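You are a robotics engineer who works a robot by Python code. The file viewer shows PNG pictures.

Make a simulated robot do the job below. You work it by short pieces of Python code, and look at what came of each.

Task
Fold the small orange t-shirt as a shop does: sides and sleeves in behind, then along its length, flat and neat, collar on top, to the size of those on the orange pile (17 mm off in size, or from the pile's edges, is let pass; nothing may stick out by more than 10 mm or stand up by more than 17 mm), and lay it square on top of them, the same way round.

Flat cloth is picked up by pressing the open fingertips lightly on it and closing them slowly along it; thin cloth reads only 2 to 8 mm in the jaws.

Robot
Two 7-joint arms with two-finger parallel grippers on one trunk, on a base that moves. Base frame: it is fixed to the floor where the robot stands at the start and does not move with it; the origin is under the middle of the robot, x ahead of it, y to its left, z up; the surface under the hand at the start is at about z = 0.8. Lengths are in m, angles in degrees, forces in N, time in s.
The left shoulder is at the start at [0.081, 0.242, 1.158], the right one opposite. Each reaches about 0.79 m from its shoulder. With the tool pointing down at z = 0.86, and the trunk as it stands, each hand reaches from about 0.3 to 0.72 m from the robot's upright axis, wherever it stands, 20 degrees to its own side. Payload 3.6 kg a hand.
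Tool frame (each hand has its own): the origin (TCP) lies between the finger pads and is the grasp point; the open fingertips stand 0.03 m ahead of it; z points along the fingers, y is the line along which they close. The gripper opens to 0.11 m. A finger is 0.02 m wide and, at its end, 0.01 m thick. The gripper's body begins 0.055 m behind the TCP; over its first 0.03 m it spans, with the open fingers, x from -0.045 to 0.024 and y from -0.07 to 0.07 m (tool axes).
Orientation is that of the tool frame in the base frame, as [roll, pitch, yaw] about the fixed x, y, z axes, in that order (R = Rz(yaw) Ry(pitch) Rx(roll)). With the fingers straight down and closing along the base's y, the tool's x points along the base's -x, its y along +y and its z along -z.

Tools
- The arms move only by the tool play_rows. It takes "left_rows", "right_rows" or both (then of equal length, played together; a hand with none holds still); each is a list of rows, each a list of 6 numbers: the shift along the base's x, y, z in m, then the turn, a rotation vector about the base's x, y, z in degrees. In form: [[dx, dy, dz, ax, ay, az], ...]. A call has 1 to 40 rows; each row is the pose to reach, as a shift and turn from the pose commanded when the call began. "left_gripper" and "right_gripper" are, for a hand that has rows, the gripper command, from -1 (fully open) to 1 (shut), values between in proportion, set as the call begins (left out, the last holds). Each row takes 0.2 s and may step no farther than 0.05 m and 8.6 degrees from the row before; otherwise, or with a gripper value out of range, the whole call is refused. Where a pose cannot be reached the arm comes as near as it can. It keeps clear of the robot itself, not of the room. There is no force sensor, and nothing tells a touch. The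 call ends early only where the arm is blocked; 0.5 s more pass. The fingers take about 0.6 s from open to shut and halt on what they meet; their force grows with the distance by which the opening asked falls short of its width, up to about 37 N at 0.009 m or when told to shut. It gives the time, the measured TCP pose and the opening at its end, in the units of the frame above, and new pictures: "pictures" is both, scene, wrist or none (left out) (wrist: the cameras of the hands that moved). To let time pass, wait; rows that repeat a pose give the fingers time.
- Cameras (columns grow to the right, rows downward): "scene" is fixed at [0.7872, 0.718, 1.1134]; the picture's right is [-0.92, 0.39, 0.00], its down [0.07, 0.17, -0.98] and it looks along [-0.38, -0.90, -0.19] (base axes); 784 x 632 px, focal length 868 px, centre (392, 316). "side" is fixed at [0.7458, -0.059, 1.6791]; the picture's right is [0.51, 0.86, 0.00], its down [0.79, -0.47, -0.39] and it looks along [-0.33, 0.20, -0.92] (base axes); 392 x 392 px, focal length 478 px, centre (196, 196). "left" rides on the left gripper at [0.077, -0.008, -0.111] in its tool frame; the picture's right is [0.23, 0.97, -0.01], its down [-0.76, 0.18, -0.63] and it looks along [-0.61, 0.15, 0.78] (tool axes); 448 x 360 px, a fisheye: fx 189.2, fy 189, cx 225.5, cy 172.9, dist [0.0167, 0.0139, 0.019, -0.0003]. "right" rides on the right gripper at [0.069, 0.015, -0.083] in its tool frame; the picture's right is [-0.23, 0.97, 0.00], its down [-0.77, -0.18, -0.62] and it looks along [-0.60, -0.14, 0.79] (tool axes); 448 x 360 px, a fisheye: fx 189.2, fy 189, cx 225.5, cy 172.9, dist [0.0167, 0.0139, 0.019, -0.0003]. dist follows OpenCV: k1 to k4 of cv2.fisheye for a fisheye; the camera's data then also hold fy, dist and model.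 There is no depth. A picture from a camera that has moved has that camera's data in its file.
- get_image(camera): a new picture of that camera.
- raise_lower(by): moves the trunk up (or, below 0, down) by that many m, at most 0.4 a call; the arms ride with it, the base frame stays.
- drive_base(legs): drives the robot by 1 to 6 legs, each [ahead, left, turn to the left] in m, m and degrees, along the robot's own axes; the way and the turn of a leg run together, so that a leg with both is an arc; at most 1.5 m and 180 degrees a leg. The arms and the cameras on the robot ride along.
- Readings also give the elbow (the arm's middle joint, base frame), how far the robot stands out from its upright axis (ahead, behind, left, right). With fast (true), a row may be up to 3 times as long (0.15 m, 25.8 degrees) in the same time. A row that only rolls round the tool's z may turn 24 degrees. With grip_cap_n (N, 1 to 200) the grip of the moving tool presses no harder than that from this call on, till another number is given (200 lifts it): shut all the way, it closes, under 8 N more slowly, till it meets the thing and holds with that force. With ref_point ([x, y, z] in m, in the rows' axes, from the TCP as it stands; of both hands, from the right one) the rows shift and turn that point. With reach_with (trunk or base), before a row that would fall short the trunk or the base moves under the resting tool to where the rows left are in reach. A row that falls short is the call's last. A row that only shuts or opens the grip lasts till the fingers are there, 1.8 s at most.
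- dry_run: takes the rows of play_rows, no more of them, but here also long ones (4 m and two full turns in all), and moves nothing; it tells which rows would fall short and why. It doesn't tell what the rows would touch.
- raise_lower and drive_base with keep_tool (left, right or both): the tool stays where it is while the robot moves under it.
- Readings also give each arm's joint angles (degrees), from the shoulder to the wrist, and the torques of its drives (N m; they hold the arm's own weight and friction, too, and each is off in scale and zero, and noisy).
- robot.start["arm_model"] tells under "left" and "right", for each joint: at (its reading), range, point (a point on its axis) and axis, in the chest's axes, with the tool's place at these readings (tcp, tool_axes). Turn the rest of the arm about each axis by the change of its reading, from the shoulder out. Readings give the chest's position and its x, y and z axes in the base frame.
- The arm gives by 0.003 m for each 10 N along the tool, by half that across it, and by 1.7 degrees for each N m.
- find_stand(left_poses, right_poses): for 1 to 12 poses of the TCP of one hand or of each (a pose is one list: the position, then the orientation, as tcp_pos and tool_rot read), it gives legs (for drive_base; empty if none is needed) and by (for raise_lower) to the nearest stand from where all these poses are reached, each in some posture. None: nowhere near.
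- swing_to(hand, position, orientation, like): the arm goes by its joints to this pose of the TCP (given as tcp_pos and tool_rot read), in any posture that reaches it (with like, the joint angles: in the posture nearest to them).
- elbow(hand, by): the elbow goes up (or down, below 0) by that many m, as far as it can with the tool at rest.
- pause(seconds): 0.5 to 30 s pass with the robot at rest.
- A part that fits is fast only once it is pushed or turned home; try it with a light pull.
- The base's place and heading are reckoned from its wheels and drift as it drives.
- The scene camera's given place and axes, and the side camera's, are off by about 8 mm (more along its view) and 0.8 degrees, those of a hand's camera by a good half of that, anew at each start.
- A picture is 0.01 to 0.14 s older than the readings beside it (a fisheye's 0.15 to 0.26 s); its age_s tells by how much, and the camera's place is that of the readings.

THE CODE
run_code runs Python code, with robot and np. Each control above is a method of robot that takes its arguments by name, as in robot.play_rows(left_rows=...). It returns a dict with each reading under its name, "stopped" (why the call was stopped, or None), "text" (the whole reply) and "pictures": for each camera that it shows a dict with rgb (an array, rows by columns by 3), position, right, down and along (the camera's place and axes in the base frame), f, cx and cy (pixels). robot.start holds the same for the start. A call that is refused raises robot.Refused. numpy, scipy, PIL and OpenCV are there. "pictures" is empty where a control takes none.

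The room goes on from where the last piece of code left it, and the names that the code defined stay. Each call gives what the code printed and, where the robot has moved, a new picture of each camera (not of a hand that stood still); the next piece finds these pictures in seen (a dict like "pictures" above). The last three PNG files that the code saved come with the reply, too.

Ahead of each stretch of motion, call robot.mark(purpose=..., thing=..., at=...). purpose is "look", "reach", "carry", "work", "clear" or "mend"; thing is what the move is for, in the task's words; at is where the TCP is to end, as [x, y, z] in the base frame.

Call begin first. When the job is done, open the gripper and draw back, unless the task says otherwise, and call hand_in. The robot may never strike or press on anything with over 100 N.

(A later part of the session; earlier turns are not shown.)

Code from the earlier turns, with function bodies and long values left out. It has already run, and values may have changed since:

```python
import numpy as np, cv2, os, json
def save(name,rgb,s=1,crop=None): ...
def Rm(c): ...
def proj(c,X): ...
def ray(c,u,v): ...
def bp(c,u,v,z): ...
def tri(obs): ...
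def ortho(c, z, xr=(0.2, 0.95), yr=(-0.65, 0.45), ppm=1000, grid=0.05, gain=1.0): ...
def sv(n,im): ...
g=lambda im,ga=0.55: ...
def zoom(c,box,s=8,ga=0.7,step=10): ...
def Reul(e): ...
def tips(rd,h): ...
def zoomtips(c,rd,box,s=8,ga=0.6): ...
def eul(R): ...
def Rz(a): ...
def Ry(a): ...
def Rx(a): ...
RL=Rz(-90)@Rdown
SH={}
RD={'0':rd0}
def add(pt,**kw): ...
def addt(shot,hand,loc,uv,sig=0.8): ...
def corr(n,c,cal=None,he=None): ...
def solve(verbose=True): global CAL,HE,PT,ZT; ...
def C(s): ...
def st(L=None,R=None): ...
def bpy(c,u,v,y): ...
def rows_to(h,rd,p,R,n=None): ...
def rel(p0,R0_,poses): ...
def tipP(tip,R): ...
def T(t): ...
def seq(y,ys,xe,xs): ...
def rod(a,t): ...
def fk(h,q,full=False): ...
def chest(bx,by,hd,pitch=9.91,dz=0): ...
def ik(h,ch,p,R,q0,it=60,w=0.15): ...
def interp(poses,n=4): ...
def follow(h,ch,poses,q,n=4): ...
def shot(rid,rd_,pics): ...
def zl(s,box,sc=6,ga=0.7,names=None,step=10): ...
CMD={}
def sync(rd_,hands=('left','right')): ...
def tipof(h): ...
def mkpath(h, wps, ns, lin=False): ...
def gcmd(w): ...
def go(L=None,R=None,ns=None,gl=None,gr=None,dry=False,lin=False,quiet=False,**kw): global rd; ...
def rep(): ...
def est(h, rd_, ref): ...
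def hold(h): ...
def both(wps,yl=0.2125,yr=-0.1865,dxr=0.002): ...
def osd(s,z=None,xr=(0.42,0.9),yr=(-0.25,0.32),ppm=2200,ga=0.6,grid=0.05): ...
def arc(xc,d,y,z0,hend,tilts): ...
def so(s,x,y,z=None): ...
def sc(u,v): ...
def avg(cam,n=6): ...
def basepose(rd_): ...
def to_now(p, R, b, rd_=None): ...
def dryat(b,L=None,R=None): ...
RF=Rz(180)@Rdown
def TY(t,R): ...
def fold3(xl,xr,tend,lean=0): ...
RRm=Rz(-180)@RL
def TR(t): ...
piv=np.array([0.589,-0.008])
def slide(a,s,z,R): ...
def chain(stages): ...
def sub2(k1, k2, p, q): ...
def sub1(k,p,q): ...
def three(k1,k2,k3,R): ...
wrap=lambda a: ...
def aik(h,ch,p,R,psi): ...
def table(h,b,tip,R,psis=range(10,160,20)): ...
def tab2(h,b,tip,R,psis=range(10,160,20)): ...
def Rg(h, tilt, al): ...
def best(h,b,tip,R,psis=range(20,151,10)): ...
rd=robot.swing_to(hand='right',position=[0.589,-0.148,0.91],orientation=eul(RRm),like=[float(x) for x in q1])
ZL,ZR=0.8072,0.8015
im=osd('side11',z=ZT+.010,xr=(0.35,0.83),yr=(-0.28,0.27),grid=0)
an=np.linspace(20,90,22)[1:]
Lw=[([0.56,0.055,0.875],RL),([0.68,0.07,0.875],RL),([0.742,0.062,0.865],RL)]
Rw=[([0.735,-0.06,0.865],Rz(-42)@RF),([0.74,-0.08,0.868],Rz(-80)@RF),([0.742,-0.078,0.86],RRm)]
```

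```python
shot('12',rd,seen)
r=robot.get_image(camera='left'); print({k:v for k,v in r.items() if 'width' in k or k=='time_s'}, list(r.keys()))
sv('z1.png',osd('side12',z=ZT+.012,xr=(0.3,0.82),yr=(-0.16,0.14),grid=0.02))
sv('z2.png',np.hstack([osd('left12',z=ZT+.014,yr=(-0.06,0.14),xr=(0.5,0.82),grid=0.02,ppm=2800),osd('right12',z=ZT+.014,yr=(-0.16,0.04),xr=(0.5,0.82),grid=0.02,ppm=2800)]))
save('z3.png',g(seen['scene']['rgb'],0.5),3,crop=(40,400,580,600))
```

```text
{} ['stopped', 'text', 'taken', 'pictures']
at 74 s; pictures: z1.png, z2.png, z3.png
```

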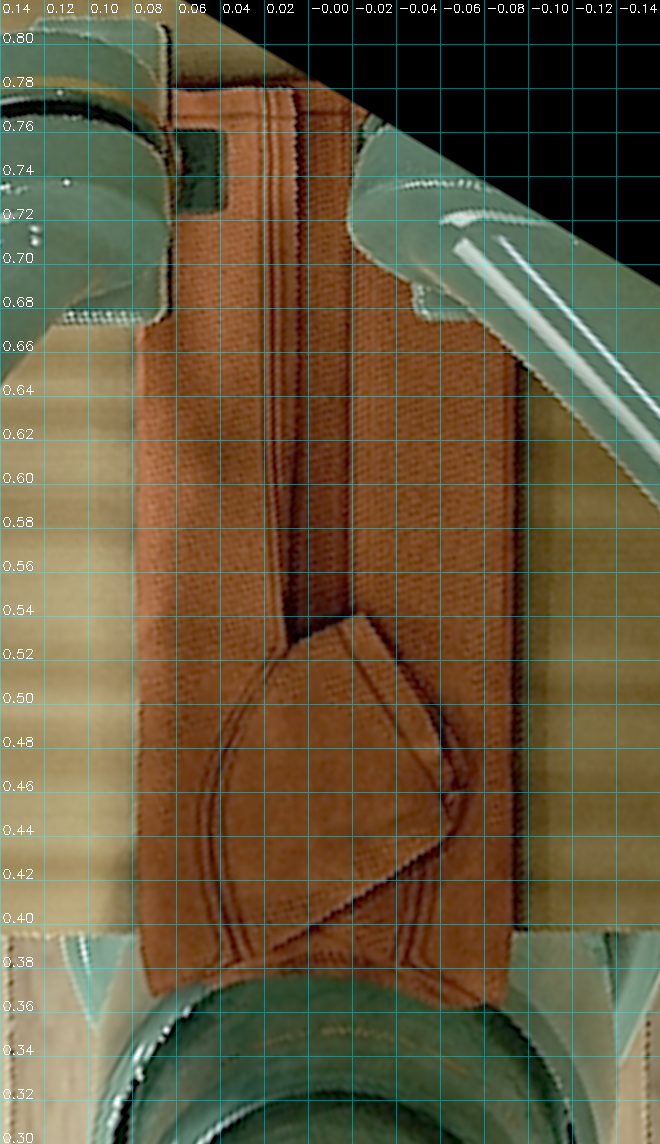

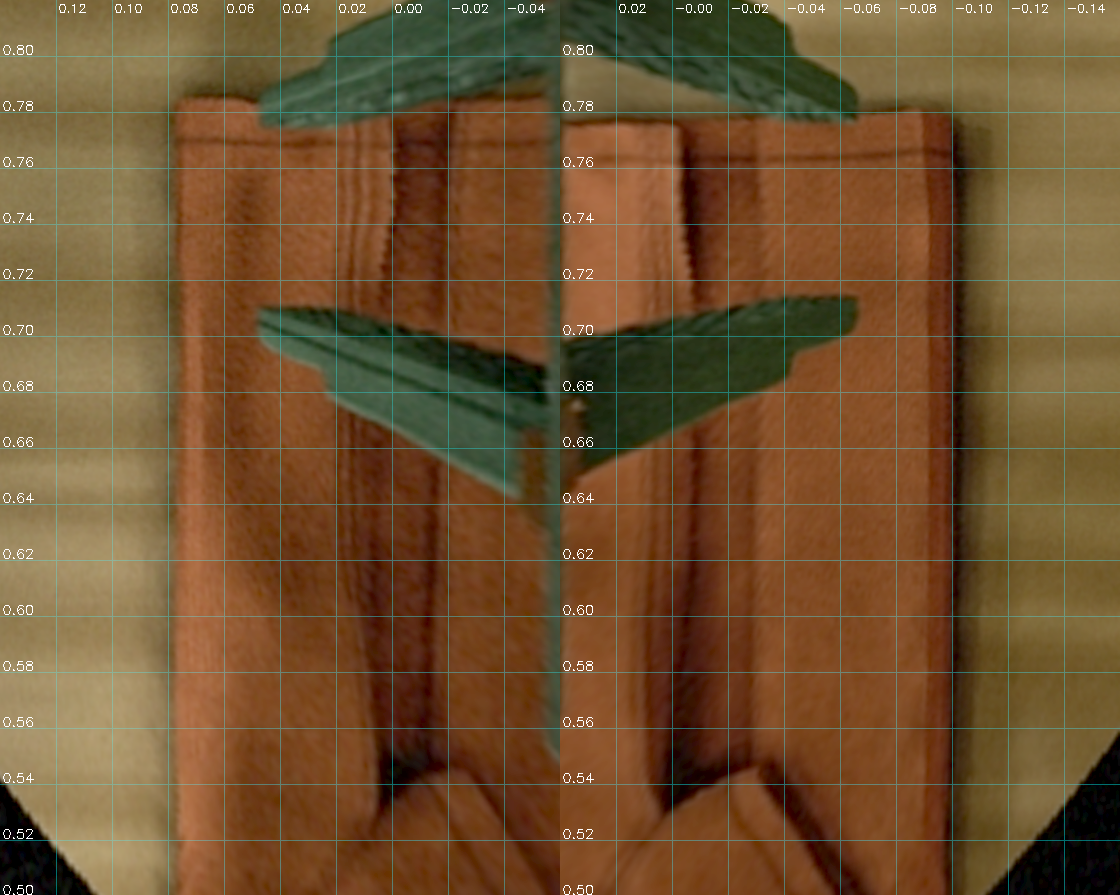

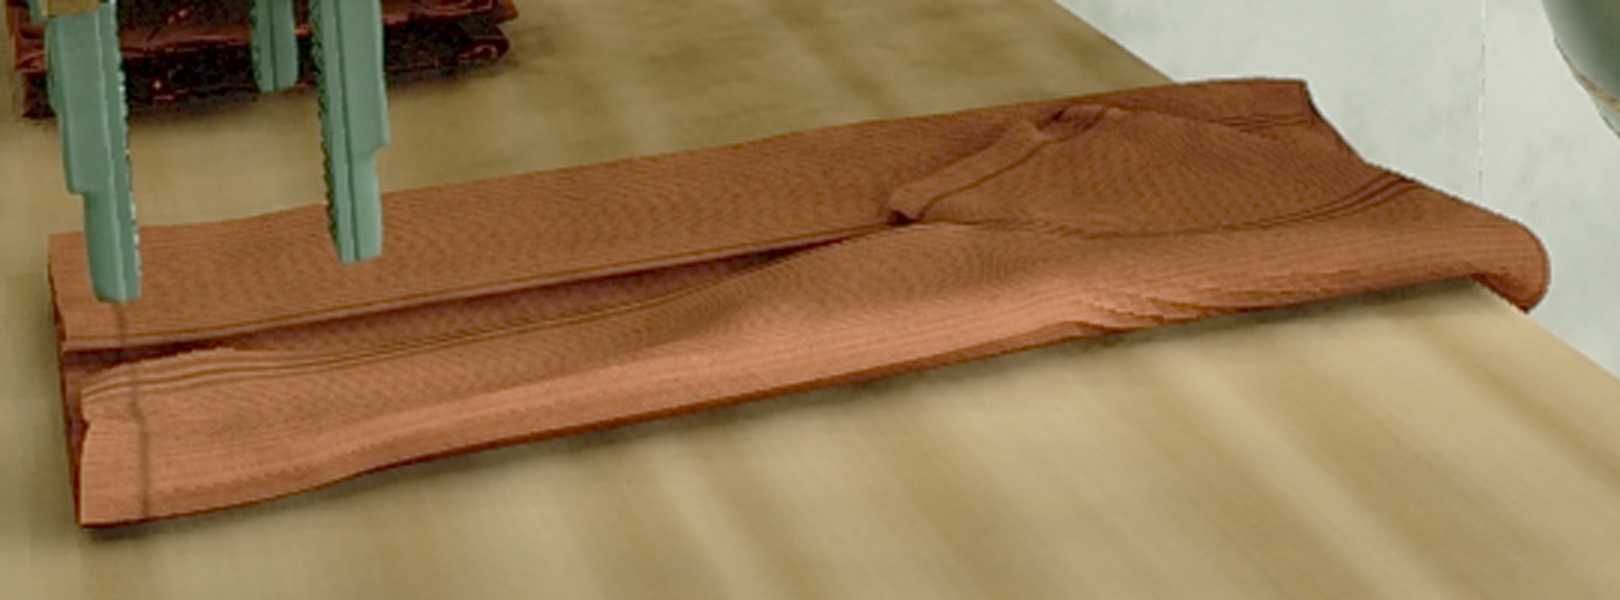

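```python
RLo=Rx(-5)@RL; RRo=Rx(5)@RRm
Lw=[([0.758,0.058,0.835],RLo),([0.7605,0.057,0.8062],RLo)]
Rw=[([0.754,-0.076,0.83],RRo),([0.756,-0.076,0.8005],RRo)]
go(Lw,Rw,[3,4],dry=True)
ref=rd
go(Lw,Rw,[3,4],gl=0.034,gr=0.034)
for h in('left','right'): print(est(h,rd,ref))
```

```text
every row is in reach
t 75.9 chest [0.1852, 0.0001, 1.1609] []
left tip [0.7599 0.0571 0.81  ] dev mm [-0.7  0.1  3.8] rot [ 0.1 -0.2 -0.1] w 0.0337 q [  78.   -4.  -55.   31.   85. -104.  -29.] tq [10.37, -1.58, 3.35, 2.53, -0.3, 0.16, 0.04] el [0.5  0.2  1.06]
right tip [ 0.7558 -0.0758  0.8029] dev mm [-0.3  0.3  2.4] rot [-0.2 -0.2  0.2] w 0.0338 q [  78.    3.  -66.   39.   94. -101.  -26.] tq [14.2, -1.66, 3.93, 1.37, 0.18, 0.11, -0.09] el [ 0.5  -0.23  1.05]
[-2.   0.7  5.6]
[-0.1 -2.1  5.2]
at 76 s; pictures: scene, right, left, side
```

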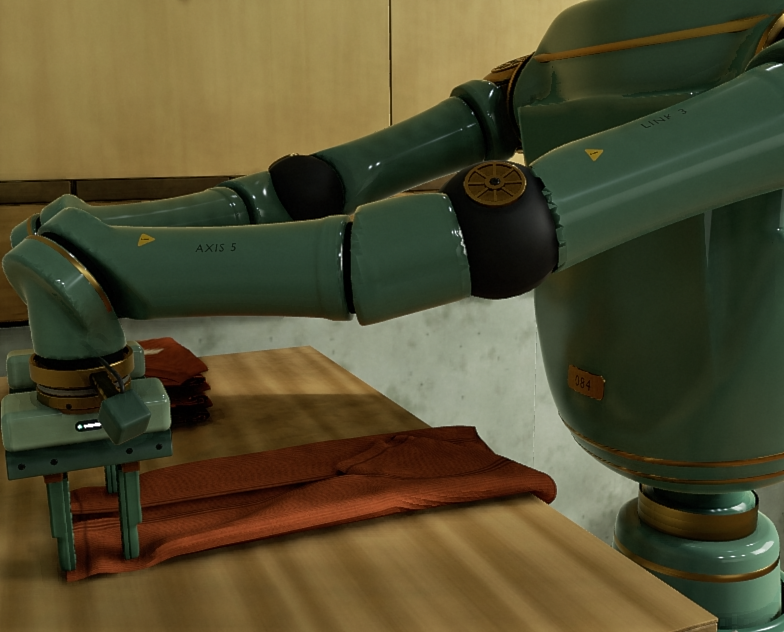

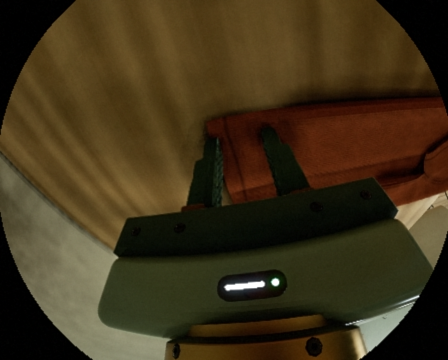

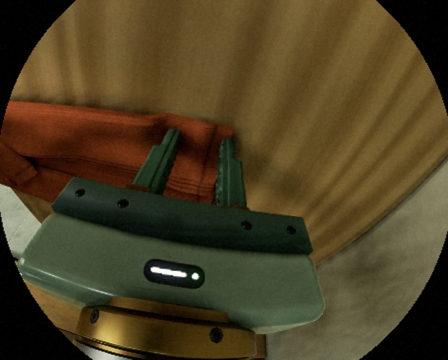

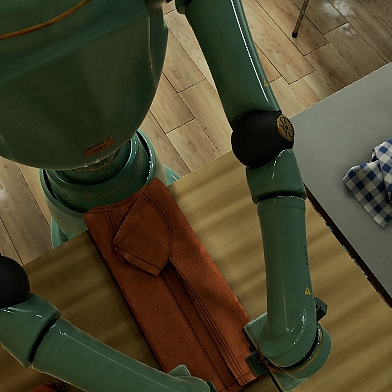

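```python
robot.mark(purpose='work',thing='small orange t-shirt',at=[0.749,0.057,0.837])
go([([0.7495,0.057,0.807],RLo)],[([0.745,-0.076,0.801],RRo)],[10],gl=0,gr=0,grip_cap_n=7)
if rd['left_width']>0.009 or rd['right_width']>0.009: print('wide')
```

```text
t 78.1 chest [0.1861, 0.0, 1.1605] []
left tip [0.7495 0.0565 0.8099] dev mm [ 0.  -0.5  2.9] rot [ 0.1 -0.1 -0.1] w 0.0028 q [  75.   -1.  -55.   40.   86. -107.  -23.] tq [10.41, -2.29, 4.32, 2.71, 0.02, -0.33, 0.08] el [0.5  0.21 1.04]
right tip [ 0.7462 -0.0754  0.803 ] dev mm [1.1 0.5 2. ] rot [ 0.1 -0.2 -0. ] w 0.0067 q [  77.    6.  -66.   46.   95. -103.  -22.] tq [13.94, -0.91, 4.14, 0.6, 0.22, -0.14, -0.1] el [ 0.5  -0.25  1.04]
at 78 s; pictures: scene, right, left, side
```

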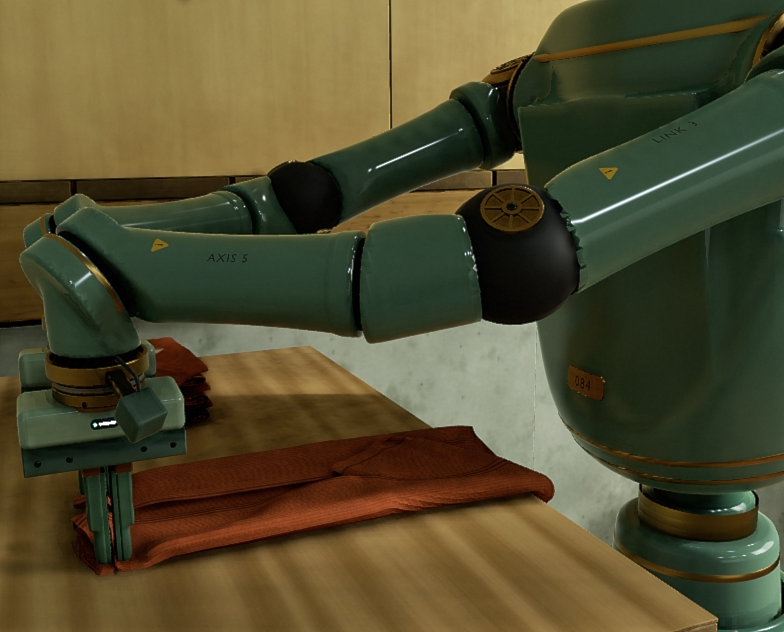

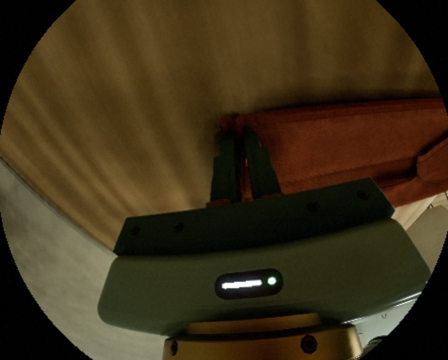

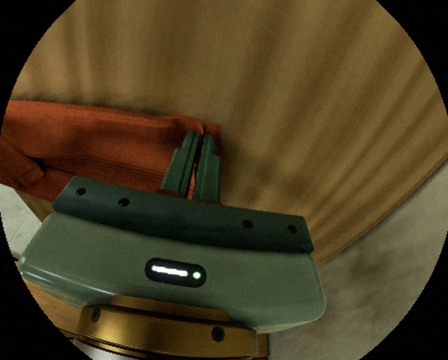

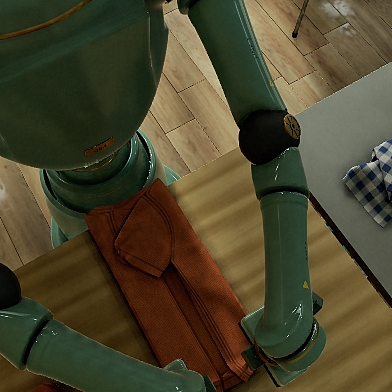

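```python
a=avg('scene',4); bl=avg('left',4); br=avg('right',4)
sv('z1.png',np.hstack([zoom(br,(195,95,295,215),7,0.45,20),zoom(bl,(150,95,250,215),7,0.5,20)]))
sv('z2.png',zoom(a,(50,470,210,600),8,0.45,20))
```

```text
at 78 s; pictures: z1.png, z2.png
```

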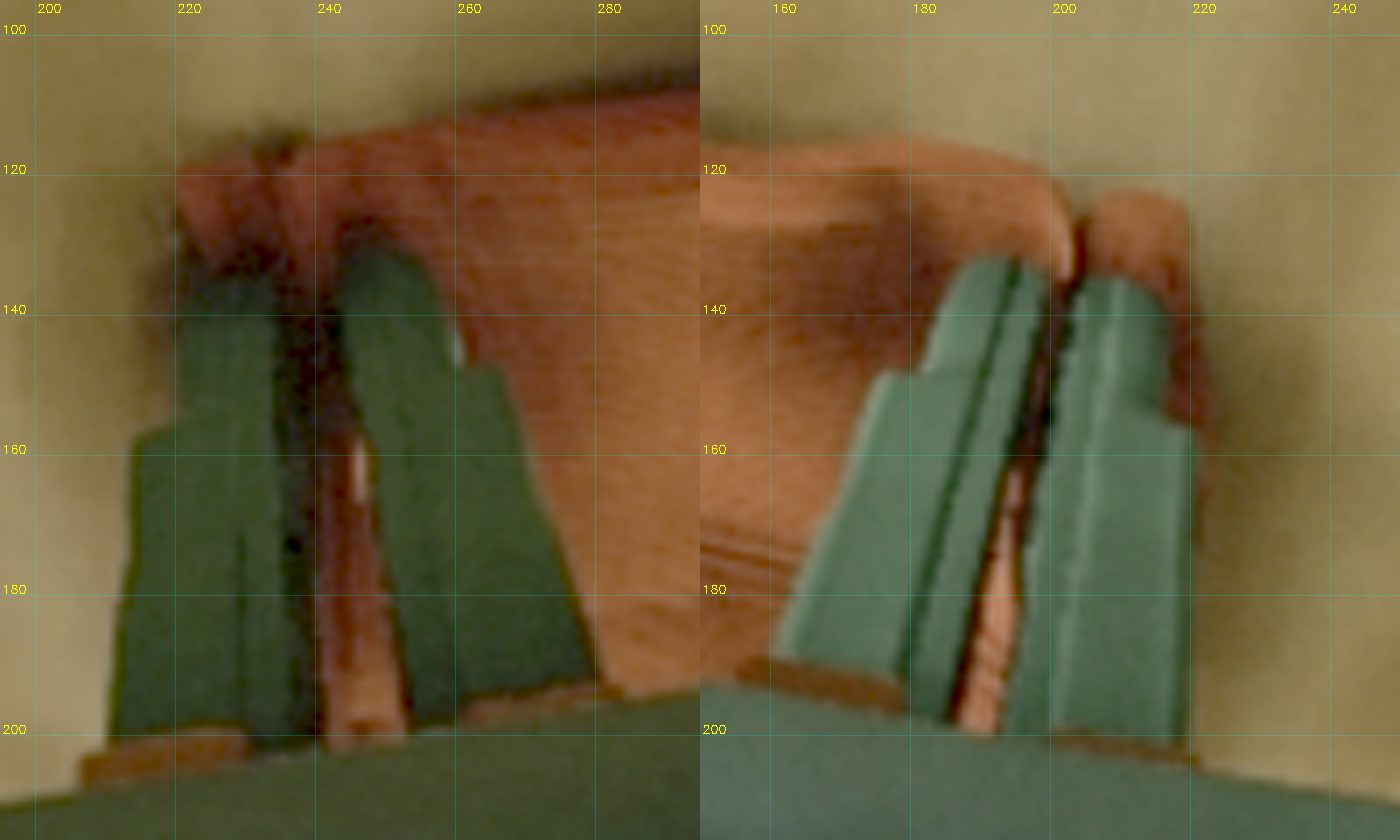

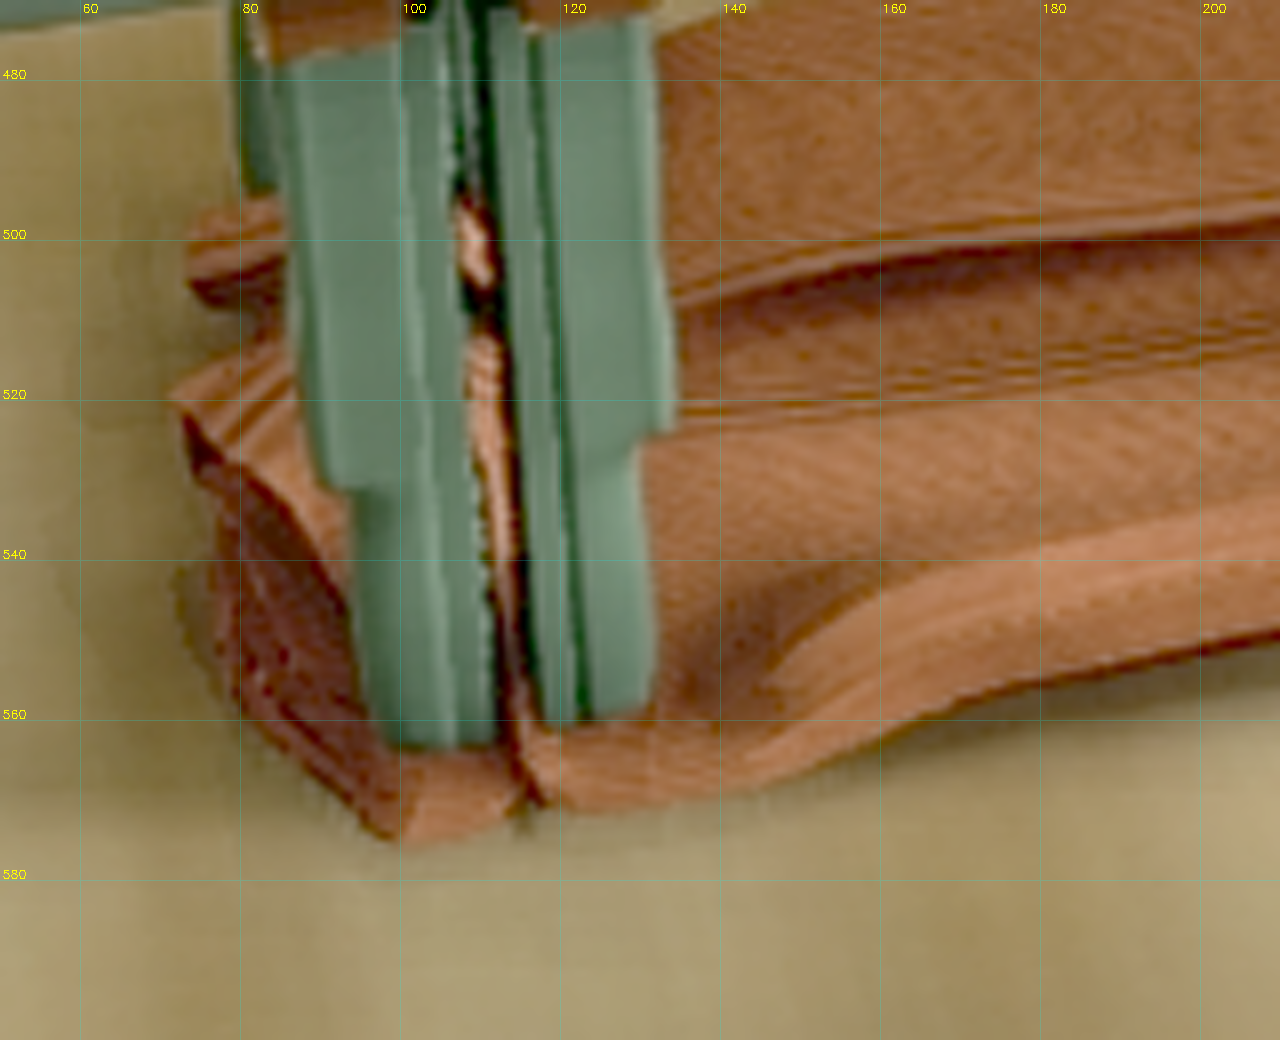

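```python
xm=0.568; d=0.179
def f3(u,h_,t,yl=0.0575,yr=-0.0765,o=5):
    return ([xm+d*u+0.002,yl,0.8085+h_],Ry(-t)@Rx(-o)@RL),([xm+d*u-0.002,yr,0.8025+h_],Ry(-t)@Rx(o)@RRm)
def F3(lst): z=[f3(*a) for a in lst]; return [a for a,b in z],[b for a,b in z]
robot.mark(purpose='work',thing='small orange t-shirt',at=[0.57,0.057,1.0])
Lw,Rw=F3([(0.99,0.008,0),(0.93,0.028,0),(0.72,0.065,0)])
go(Lw,Rw,[2,2,4],gl=0,gr=0,grip_cap_n=16)
```

```text
t 80.9 chest [0.1866, 0.0, 1.1608] []
left tip [0.6975 0.0573 0.8737] dev mm [-1.4 -0.2  0.2] rot [ 0.   0.  -0.1] w 0.0024 q [  74.   10.  -56.   71.  103. -127.    4.] tq [12.14, -1.01, 7.78, 3.75, -0.13, -0.22, 0.14] el [0.49 0.27 1.03]
right tip [ 0.6952 -0.0766  0.8674] dev mm [ 0.2 -0.2 -0.1] rot [ 0.1 -0.1 -0. ] w 0.005 q [  80.   17.  -70.   74.  108. -114.    0.] tq [15.66, -0.27, 7.47, 1.0, 0.1, 0.13, -0.1] el [ 0.5  -0.31  1.06]
at 81 s; pictures: scene, right, left, side
```

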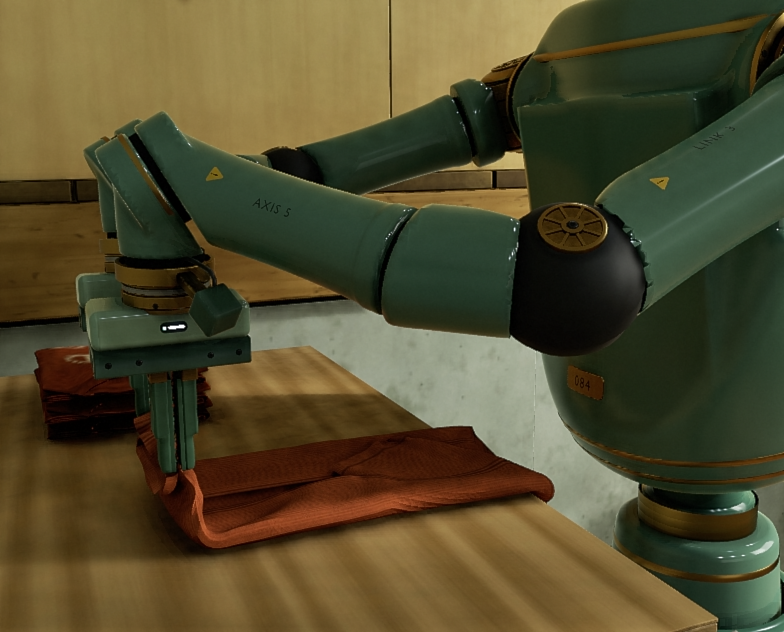

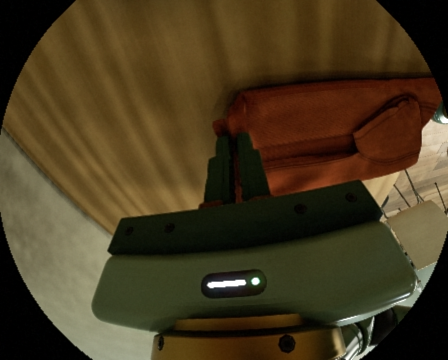

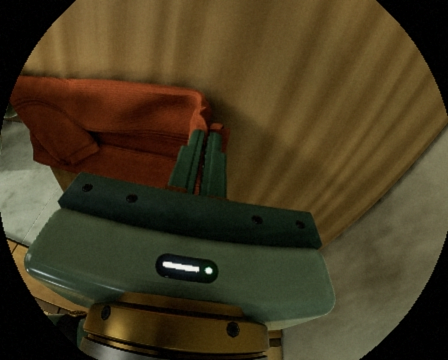

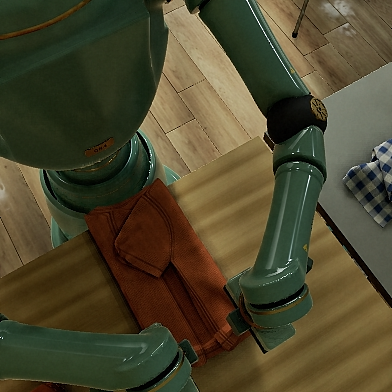

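```python
s1=F3([(0.45,0.11,4),(0.15,0.152,11),(0,0.162,15),(-0.22,0.15,22)])
s2=F3([(-0.22,0.15,22),(-0.6,0.098,30),(-1.0,0.035,38)])
def flat(x,z,t,al=20,yc=-0.009,hw=0.068):
    return ([x,yc+hw,z+0.003],Ry(-t)@Rx(-al)@RL),([x,yc-hw,z-0.003],Ry(-t)@Rx(-al)@RRm)
def FL(lst): z=[flat(*a) for a in lst]; return [a for a,b in z],[b for a,b in z]
s3=FL([(0.35,0.86,45,5),(0.30,0.83,65,15),(0.31,0.775,80,20),(0.385,0.775,80,20),(0.385,0.815,80,20),(0.40,0.89,60,20),(0.46,0.96,40,20),(0.50,1.0,25,20)])
b0=tuple(basepose(rd))
for bx in(-0.16,-0.19,-0.21):
    b2=(bx,0.0,0.2)
    print(bx,chain([(b0,*s1),(b2,*s2),(b2,*s3)]))
print(flat(0.385,0.81,80)[0][1].round(2))
```

```text
-0.16 every row is in reach
-0.19 every row is in reach
-0.21 every row is in reach
[[ 0.34  0.17  0.93]
 [ 0.94  0.   -0.34]
 [-0.06  0.98 -0.16]]
at 84 s; pictures: scene, side
```

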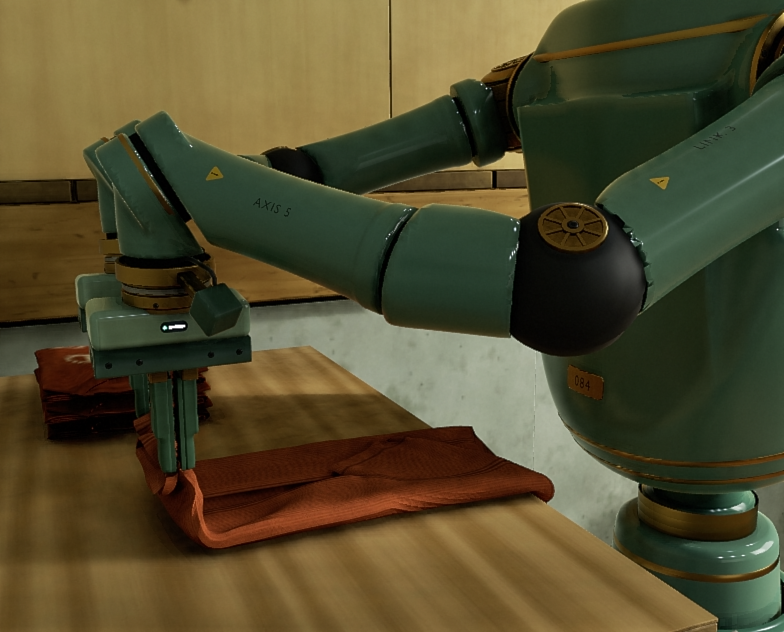

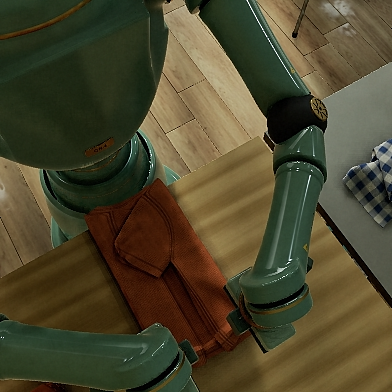

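```python
shot('13',rd,seen)
sv('z1.png',np.hstack([g(ortho(C(s),0.0,xr=(-1.2,0.4),yr=(-0.8,1.0),ppm=330,grid=0.2),0.7) for s in('side12','left12','right12')]))
sv('z2.png',np.hstack([g(ortho(C(s),0.0,xr=(-1.2,0.4),yr=(-0.8,1.0),ppm=330,grid=0.2),0.7) for s in('left10','right10','right6')]))
```

```text
at 84 s; pictures: z1.png, z2.png
```

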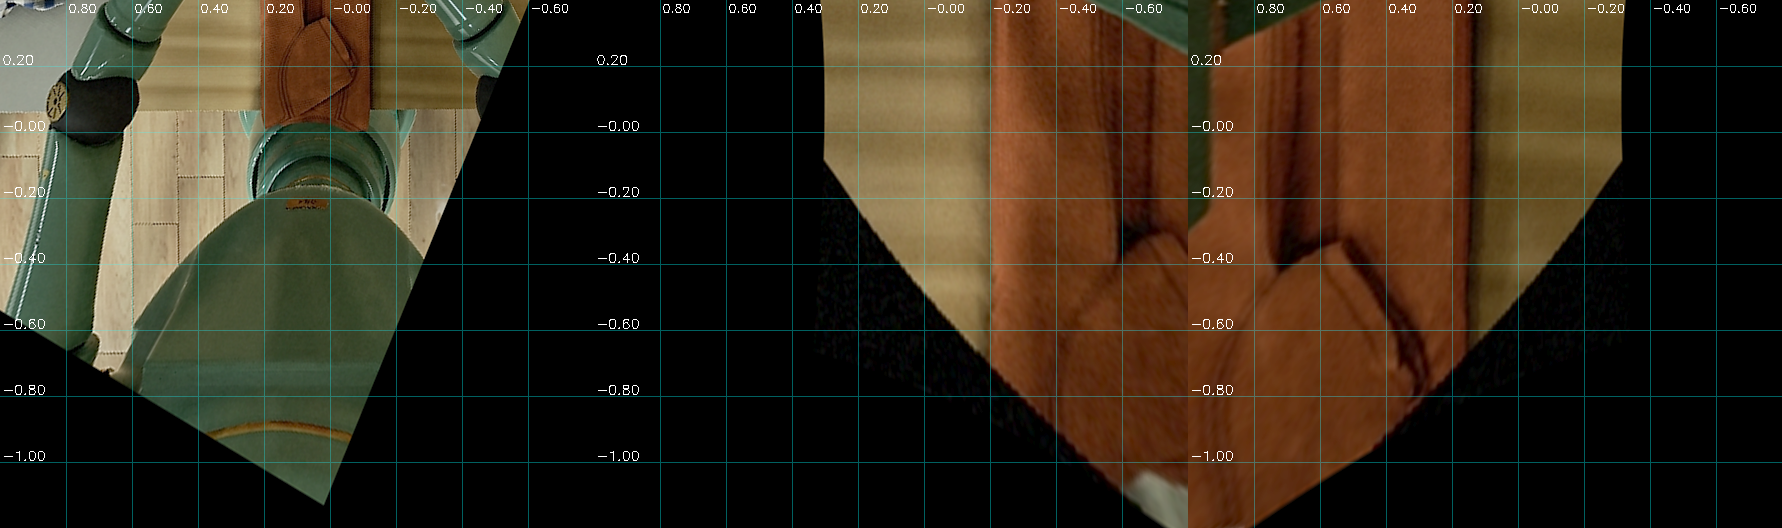

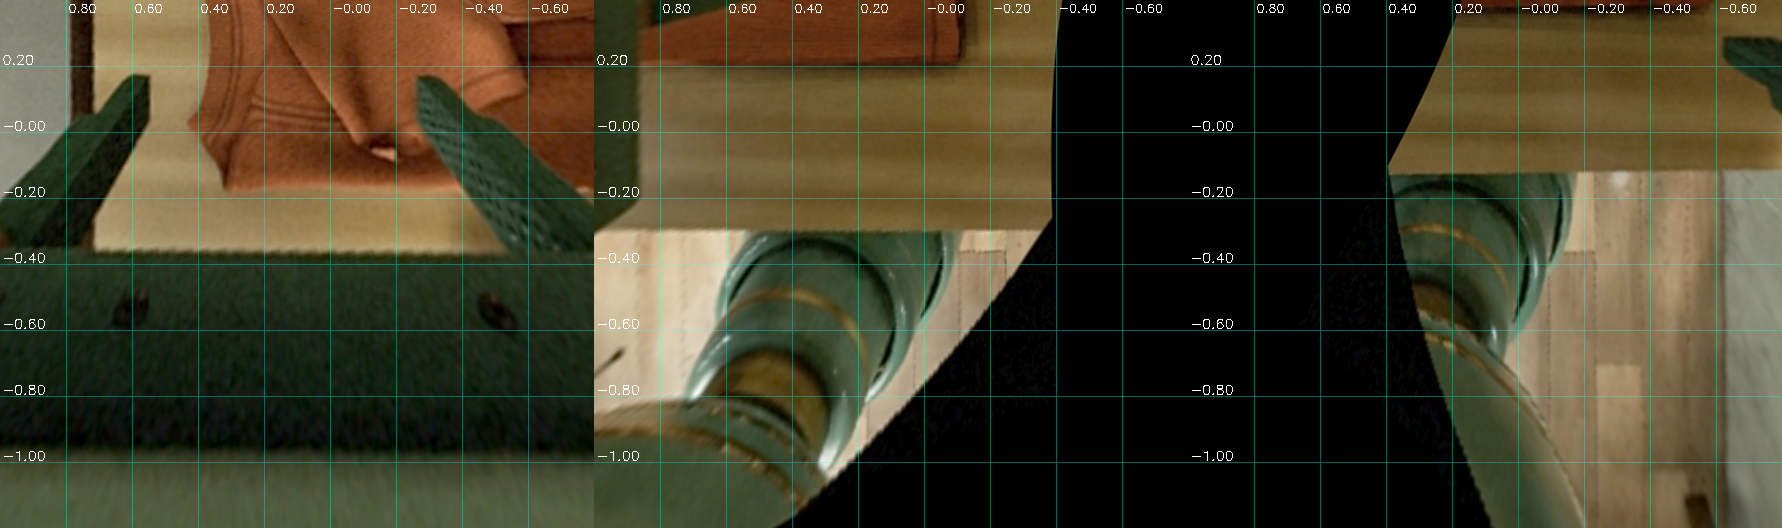

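```python
go(*s1,[4,4,2,3])
```

```text
t 89.4 chest [0.1865, 0.0001, 1.1609] []
left tip [0.5295 0.057  0.9595] dev mm [-1.  -0.5  1. ] rot [-0.1  0.2  0.3] w 0.0024 q [  84.   25.  -74.  133.  112. -134.   57.] tq [8.68, -0.21, 9.28, 0.44, -0.39, -0.39, 0.05] el [0.49 0.35 1.08]
right tip [ 0.5269 -0.0763  0.9527] dev mm [0.3 0.2 0.2] rot [-0.   0.1  0. ] w 0.0042 q [  91.   32.  -82.  136.  106. -121.   51.] tq [10.55, 0.45, 7.41, -0.8, -0.22, -0.19, -0.13] el [ 0.49 -0.38  1.12]
at 89 s; pictures: scene, right, left, side
```

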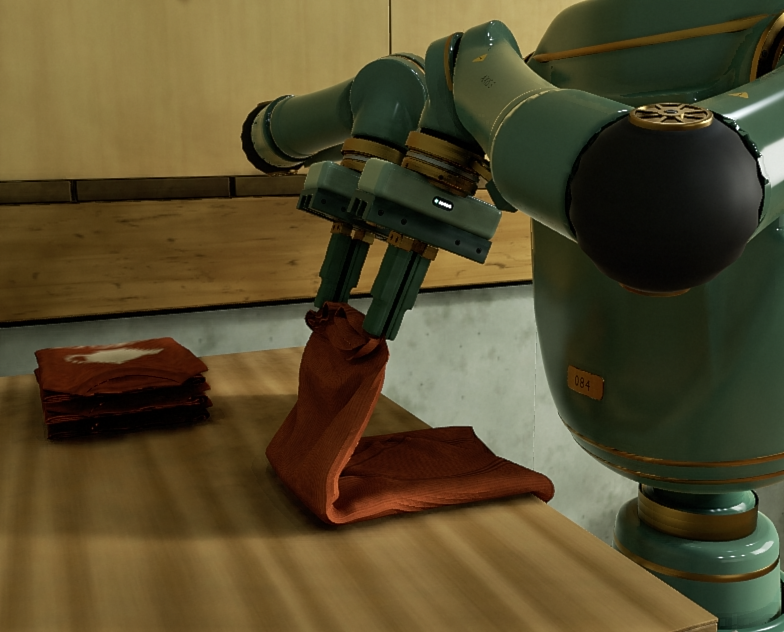

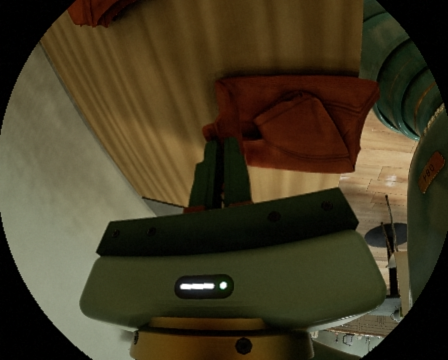

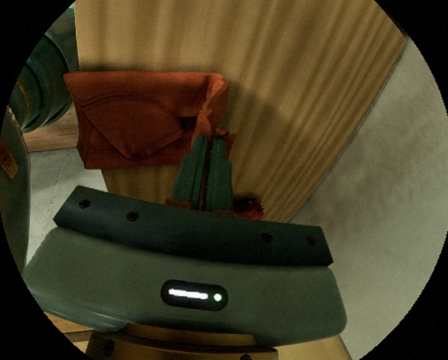

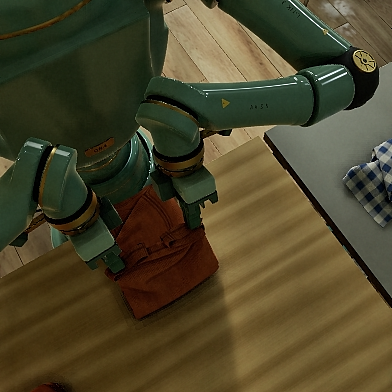

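```python
shot('14',rd,seen)
a=avg('scene',3)
sv('z1.png',zoom(a,(250,280,420,540),4,0.45,50))
sv('z2.png',np.hstack([zoom(avg('right',3),(185,60,305,190),6,0.45,50),zoom(avg('left',3),(150,60,270,190),6,0.5,50)]))
sv('z3.png',zoom(avg('side',3),(80,180,240,330),6,0.45,50))
```

```text
at 91 s; pictures: z1.png, z2.png, z3.png
```

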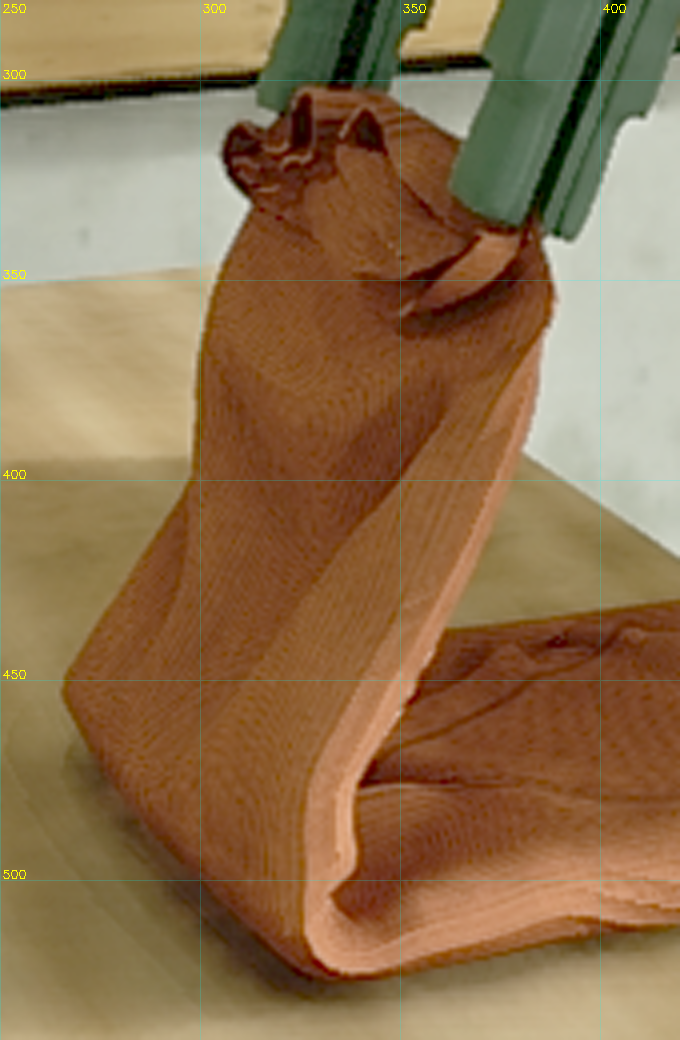

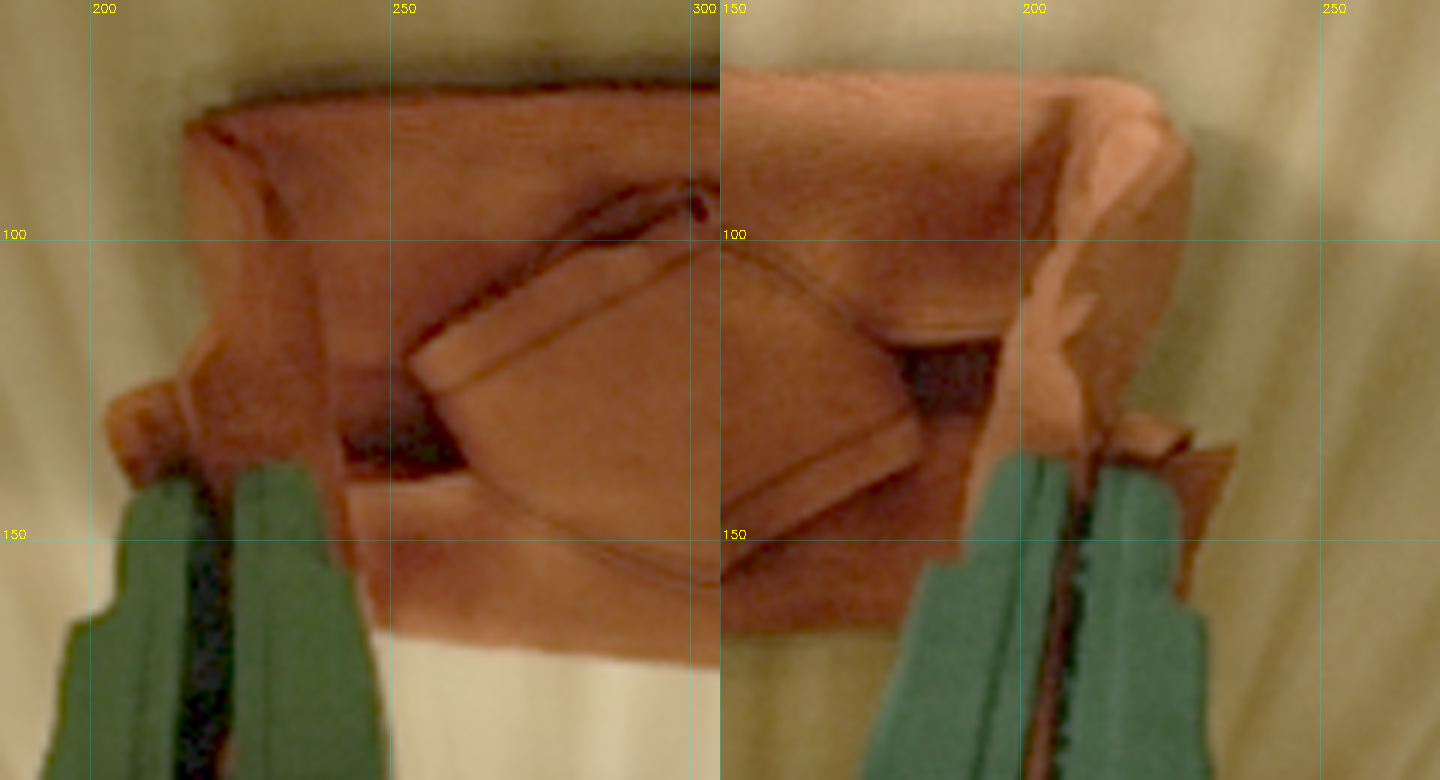

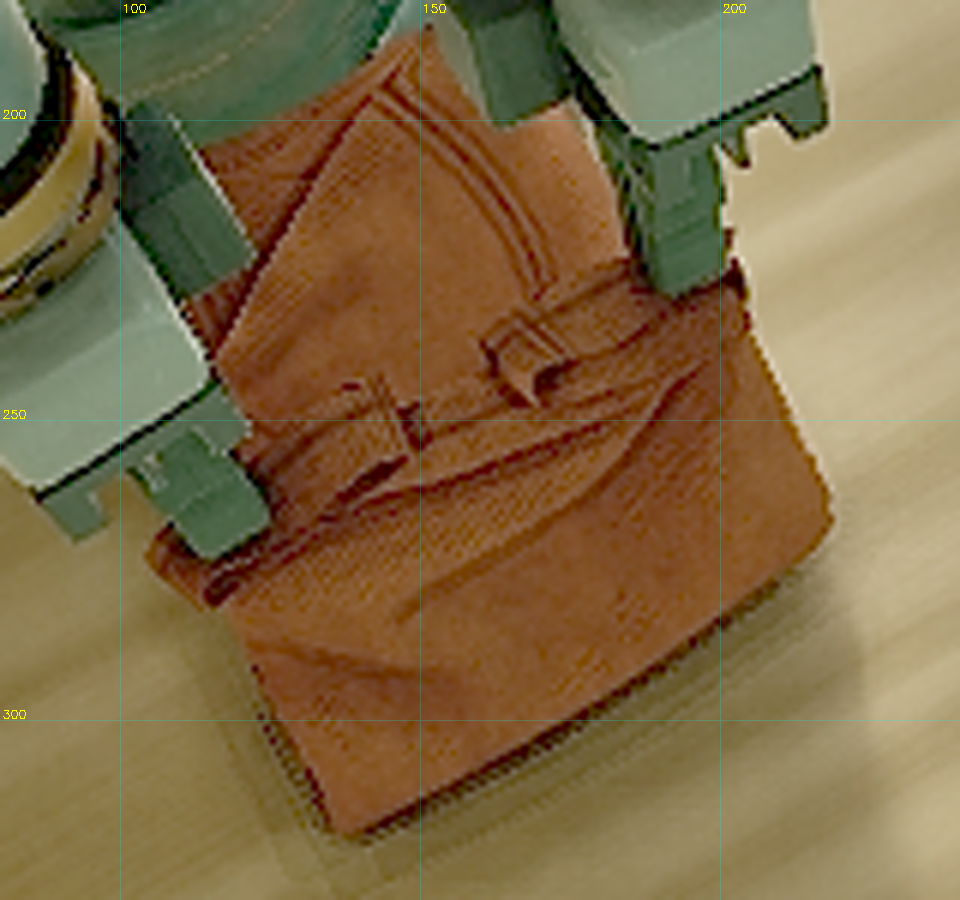

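```python
old={h:CMD[h] for h in CMD}
rd=robot.drive_base(legs=[[-0.29,0,0]],keep_tool='both'); print(rd['robot x, y, heading'],rd['stopped']); rep()
```

```text
[-0.1622, -0.0005, 0.3] None
t 96.9 chest [-0.1002, -0.0026, 1.1611] []
left tip [0.5329 0.0565 0.959 ] dev mm [ 2.3 -0.9  0.5] rot [-0.2 -0.   0.2] w 0.0024 q [  83.    4.  -52.   56.   78. -107.  -18.] tq [12.49, -0.77, 6.87, 4.11, -0.3, 0.03, 0.1] el [0.22 0.24 1.09]
right tip [ 0.5308 -0.0764  0.9524] dev mm [ 4.2  0.  -0.1] rot [0.1 0.1 0.1] w 0.0041 q [  88.   11.  -65.   60.   87. -100.  -16.] tq [17.65, -0.29, 7.15, 1.25, -0.15, 0.19, -0.13] el [ 0.23 -0.27  1.1 ]
at 97 s; pictures: scene, right, left, side
```

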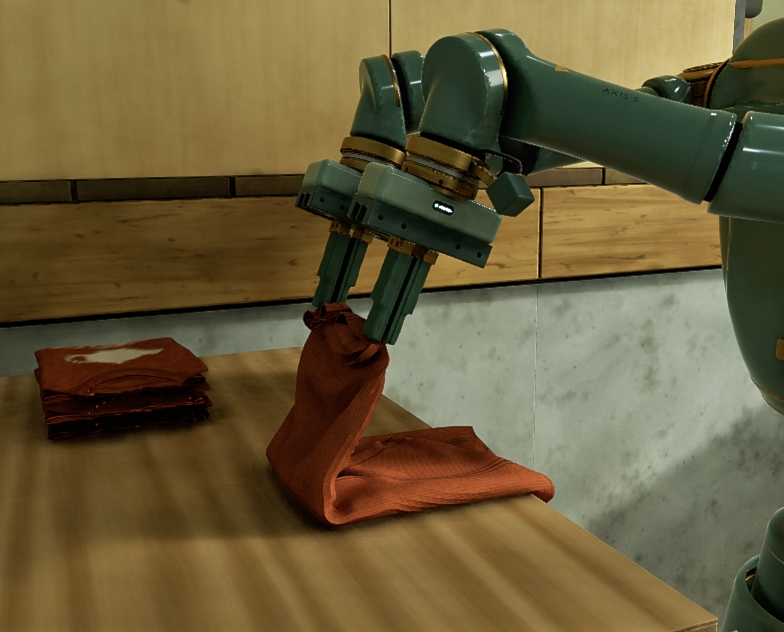

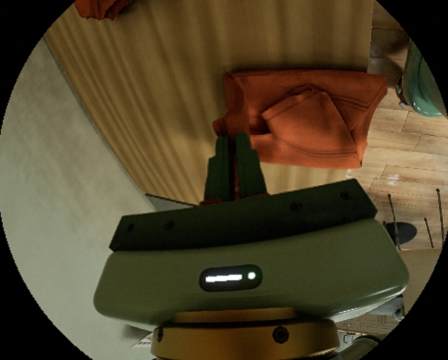

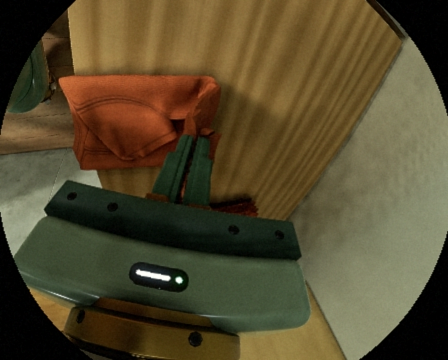

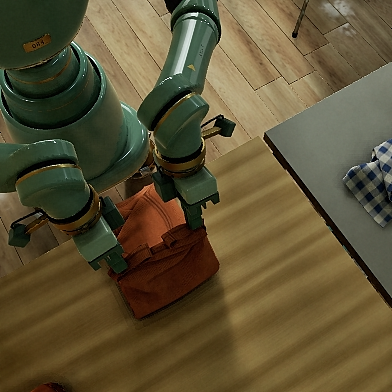

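```python
shot('15',rd,seen)
for s in('0','2','3','8','10','12','14','15'):
    for h in('left','right'):
        if h+s not in SH: continue
        c=SH[h+s][1]; r_=RD[s]; Rt=Reul(r_[h+'_tool_rot'])
        print(h,s,(Rt.T@(c['position']-r_[h+'_tcp_pos'])).round(3),(Rt.T@c['along']).round(2),(Rt.T@c['right']).round(2),r_[h+'_joint angles'][6])
sv('z1.png',np.hstack([zl('scene15',(295,270,425,370),5,0.6,[]),zl('left15',(150,90,250,190),5,0.6,[]),zl('right15',(180,90,280,190),5,0.6,[])]))
sv('z2.png',np.hstack([zl('scene14',(295,270,425,370),5,0.6,[]),zl('left14',(150,90,250,190),5,0.6,[]),zl('right14',(180,90,280,190),5,0.6,[])]))
```

```text
left 0 [ 0.076 -0.009 -0.111] [-0.61  0.15  0.78] [ 0.23  0.97 -0.01] 116.4
right 0 [ 0.068  0.015 -0.083] [-0.6  -0.14  0.79] [-0.23  0.97 -0.  ] -130.8
left 2 [ 0.079 -0.001 -0.111] [-0.61  0.15  0.78] [ 0.24  0.97 -0.01] -25.5
right 2 [ 0.072  0.018 -0.099] [-0.61 -0.14  0.78] [-0.23  0.97 -0.  ] -87.8
left 3 [ 0.083  0.005 -0.108] [-0.61  0.15  0.78] [ 0.24  0.97 -0.  ] -7.4
right 3 [ 0.072  0.017 -0.098] [-0.61 -0.14  0.78] [-0.23  0.97 -0.  ] -77.3
left 8 [ 0.081 -0.005 -0.109] [-0.61  0.15  0.78] [ 0.23  0.97 -0.  ] 41.7
right 8 [ 0.074  0.014 -0.104] [-0.61 -0.14  0.78] [-0.23  0.97 -0.  ] -13.2
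left 10 [ 0.078 -0.009 -0.111] [-0.61  0.15  0.78] [ 0.23  0.97 -0.  ] -66.2
right 10 [ 0.074  0.018 -0.105] [-0.61 -0.14  0.78] [-0.23  0.97  0.  ] 19.1
left 12 [ 0.079 -0.002 -0.111] [-0.61  0.15  0.78] [ 0.23  0.97 -0.01] -9.3
right 12 [ 0.072  0.011 -0.101] [-0.61 -0.15  0.78] [-0.23  0.97  0.  ] -10.6
left 14 [ 0.078 -0.006 -0.103] [-0.61  0.14  0.78] [0.23 0.97 0.  ] 57.0
right 14 [ 0.075  0.024 -0.103] [-0.61 -0.14  0.78] [-0.23  0.97 -0.  ] 51.2
left 15 [ 0.083  0.005 -0.109] [-0.61  0.15  0.78] [ 0.24  0.97 -0.  ] -17.8
right 15 [ 0.074  0.016 -0.105] [-0.61 -0.15  0.78] [-0.23  0.97  0.  ] -16.3
at 97 s; pictures: z1.png, z2.png
```

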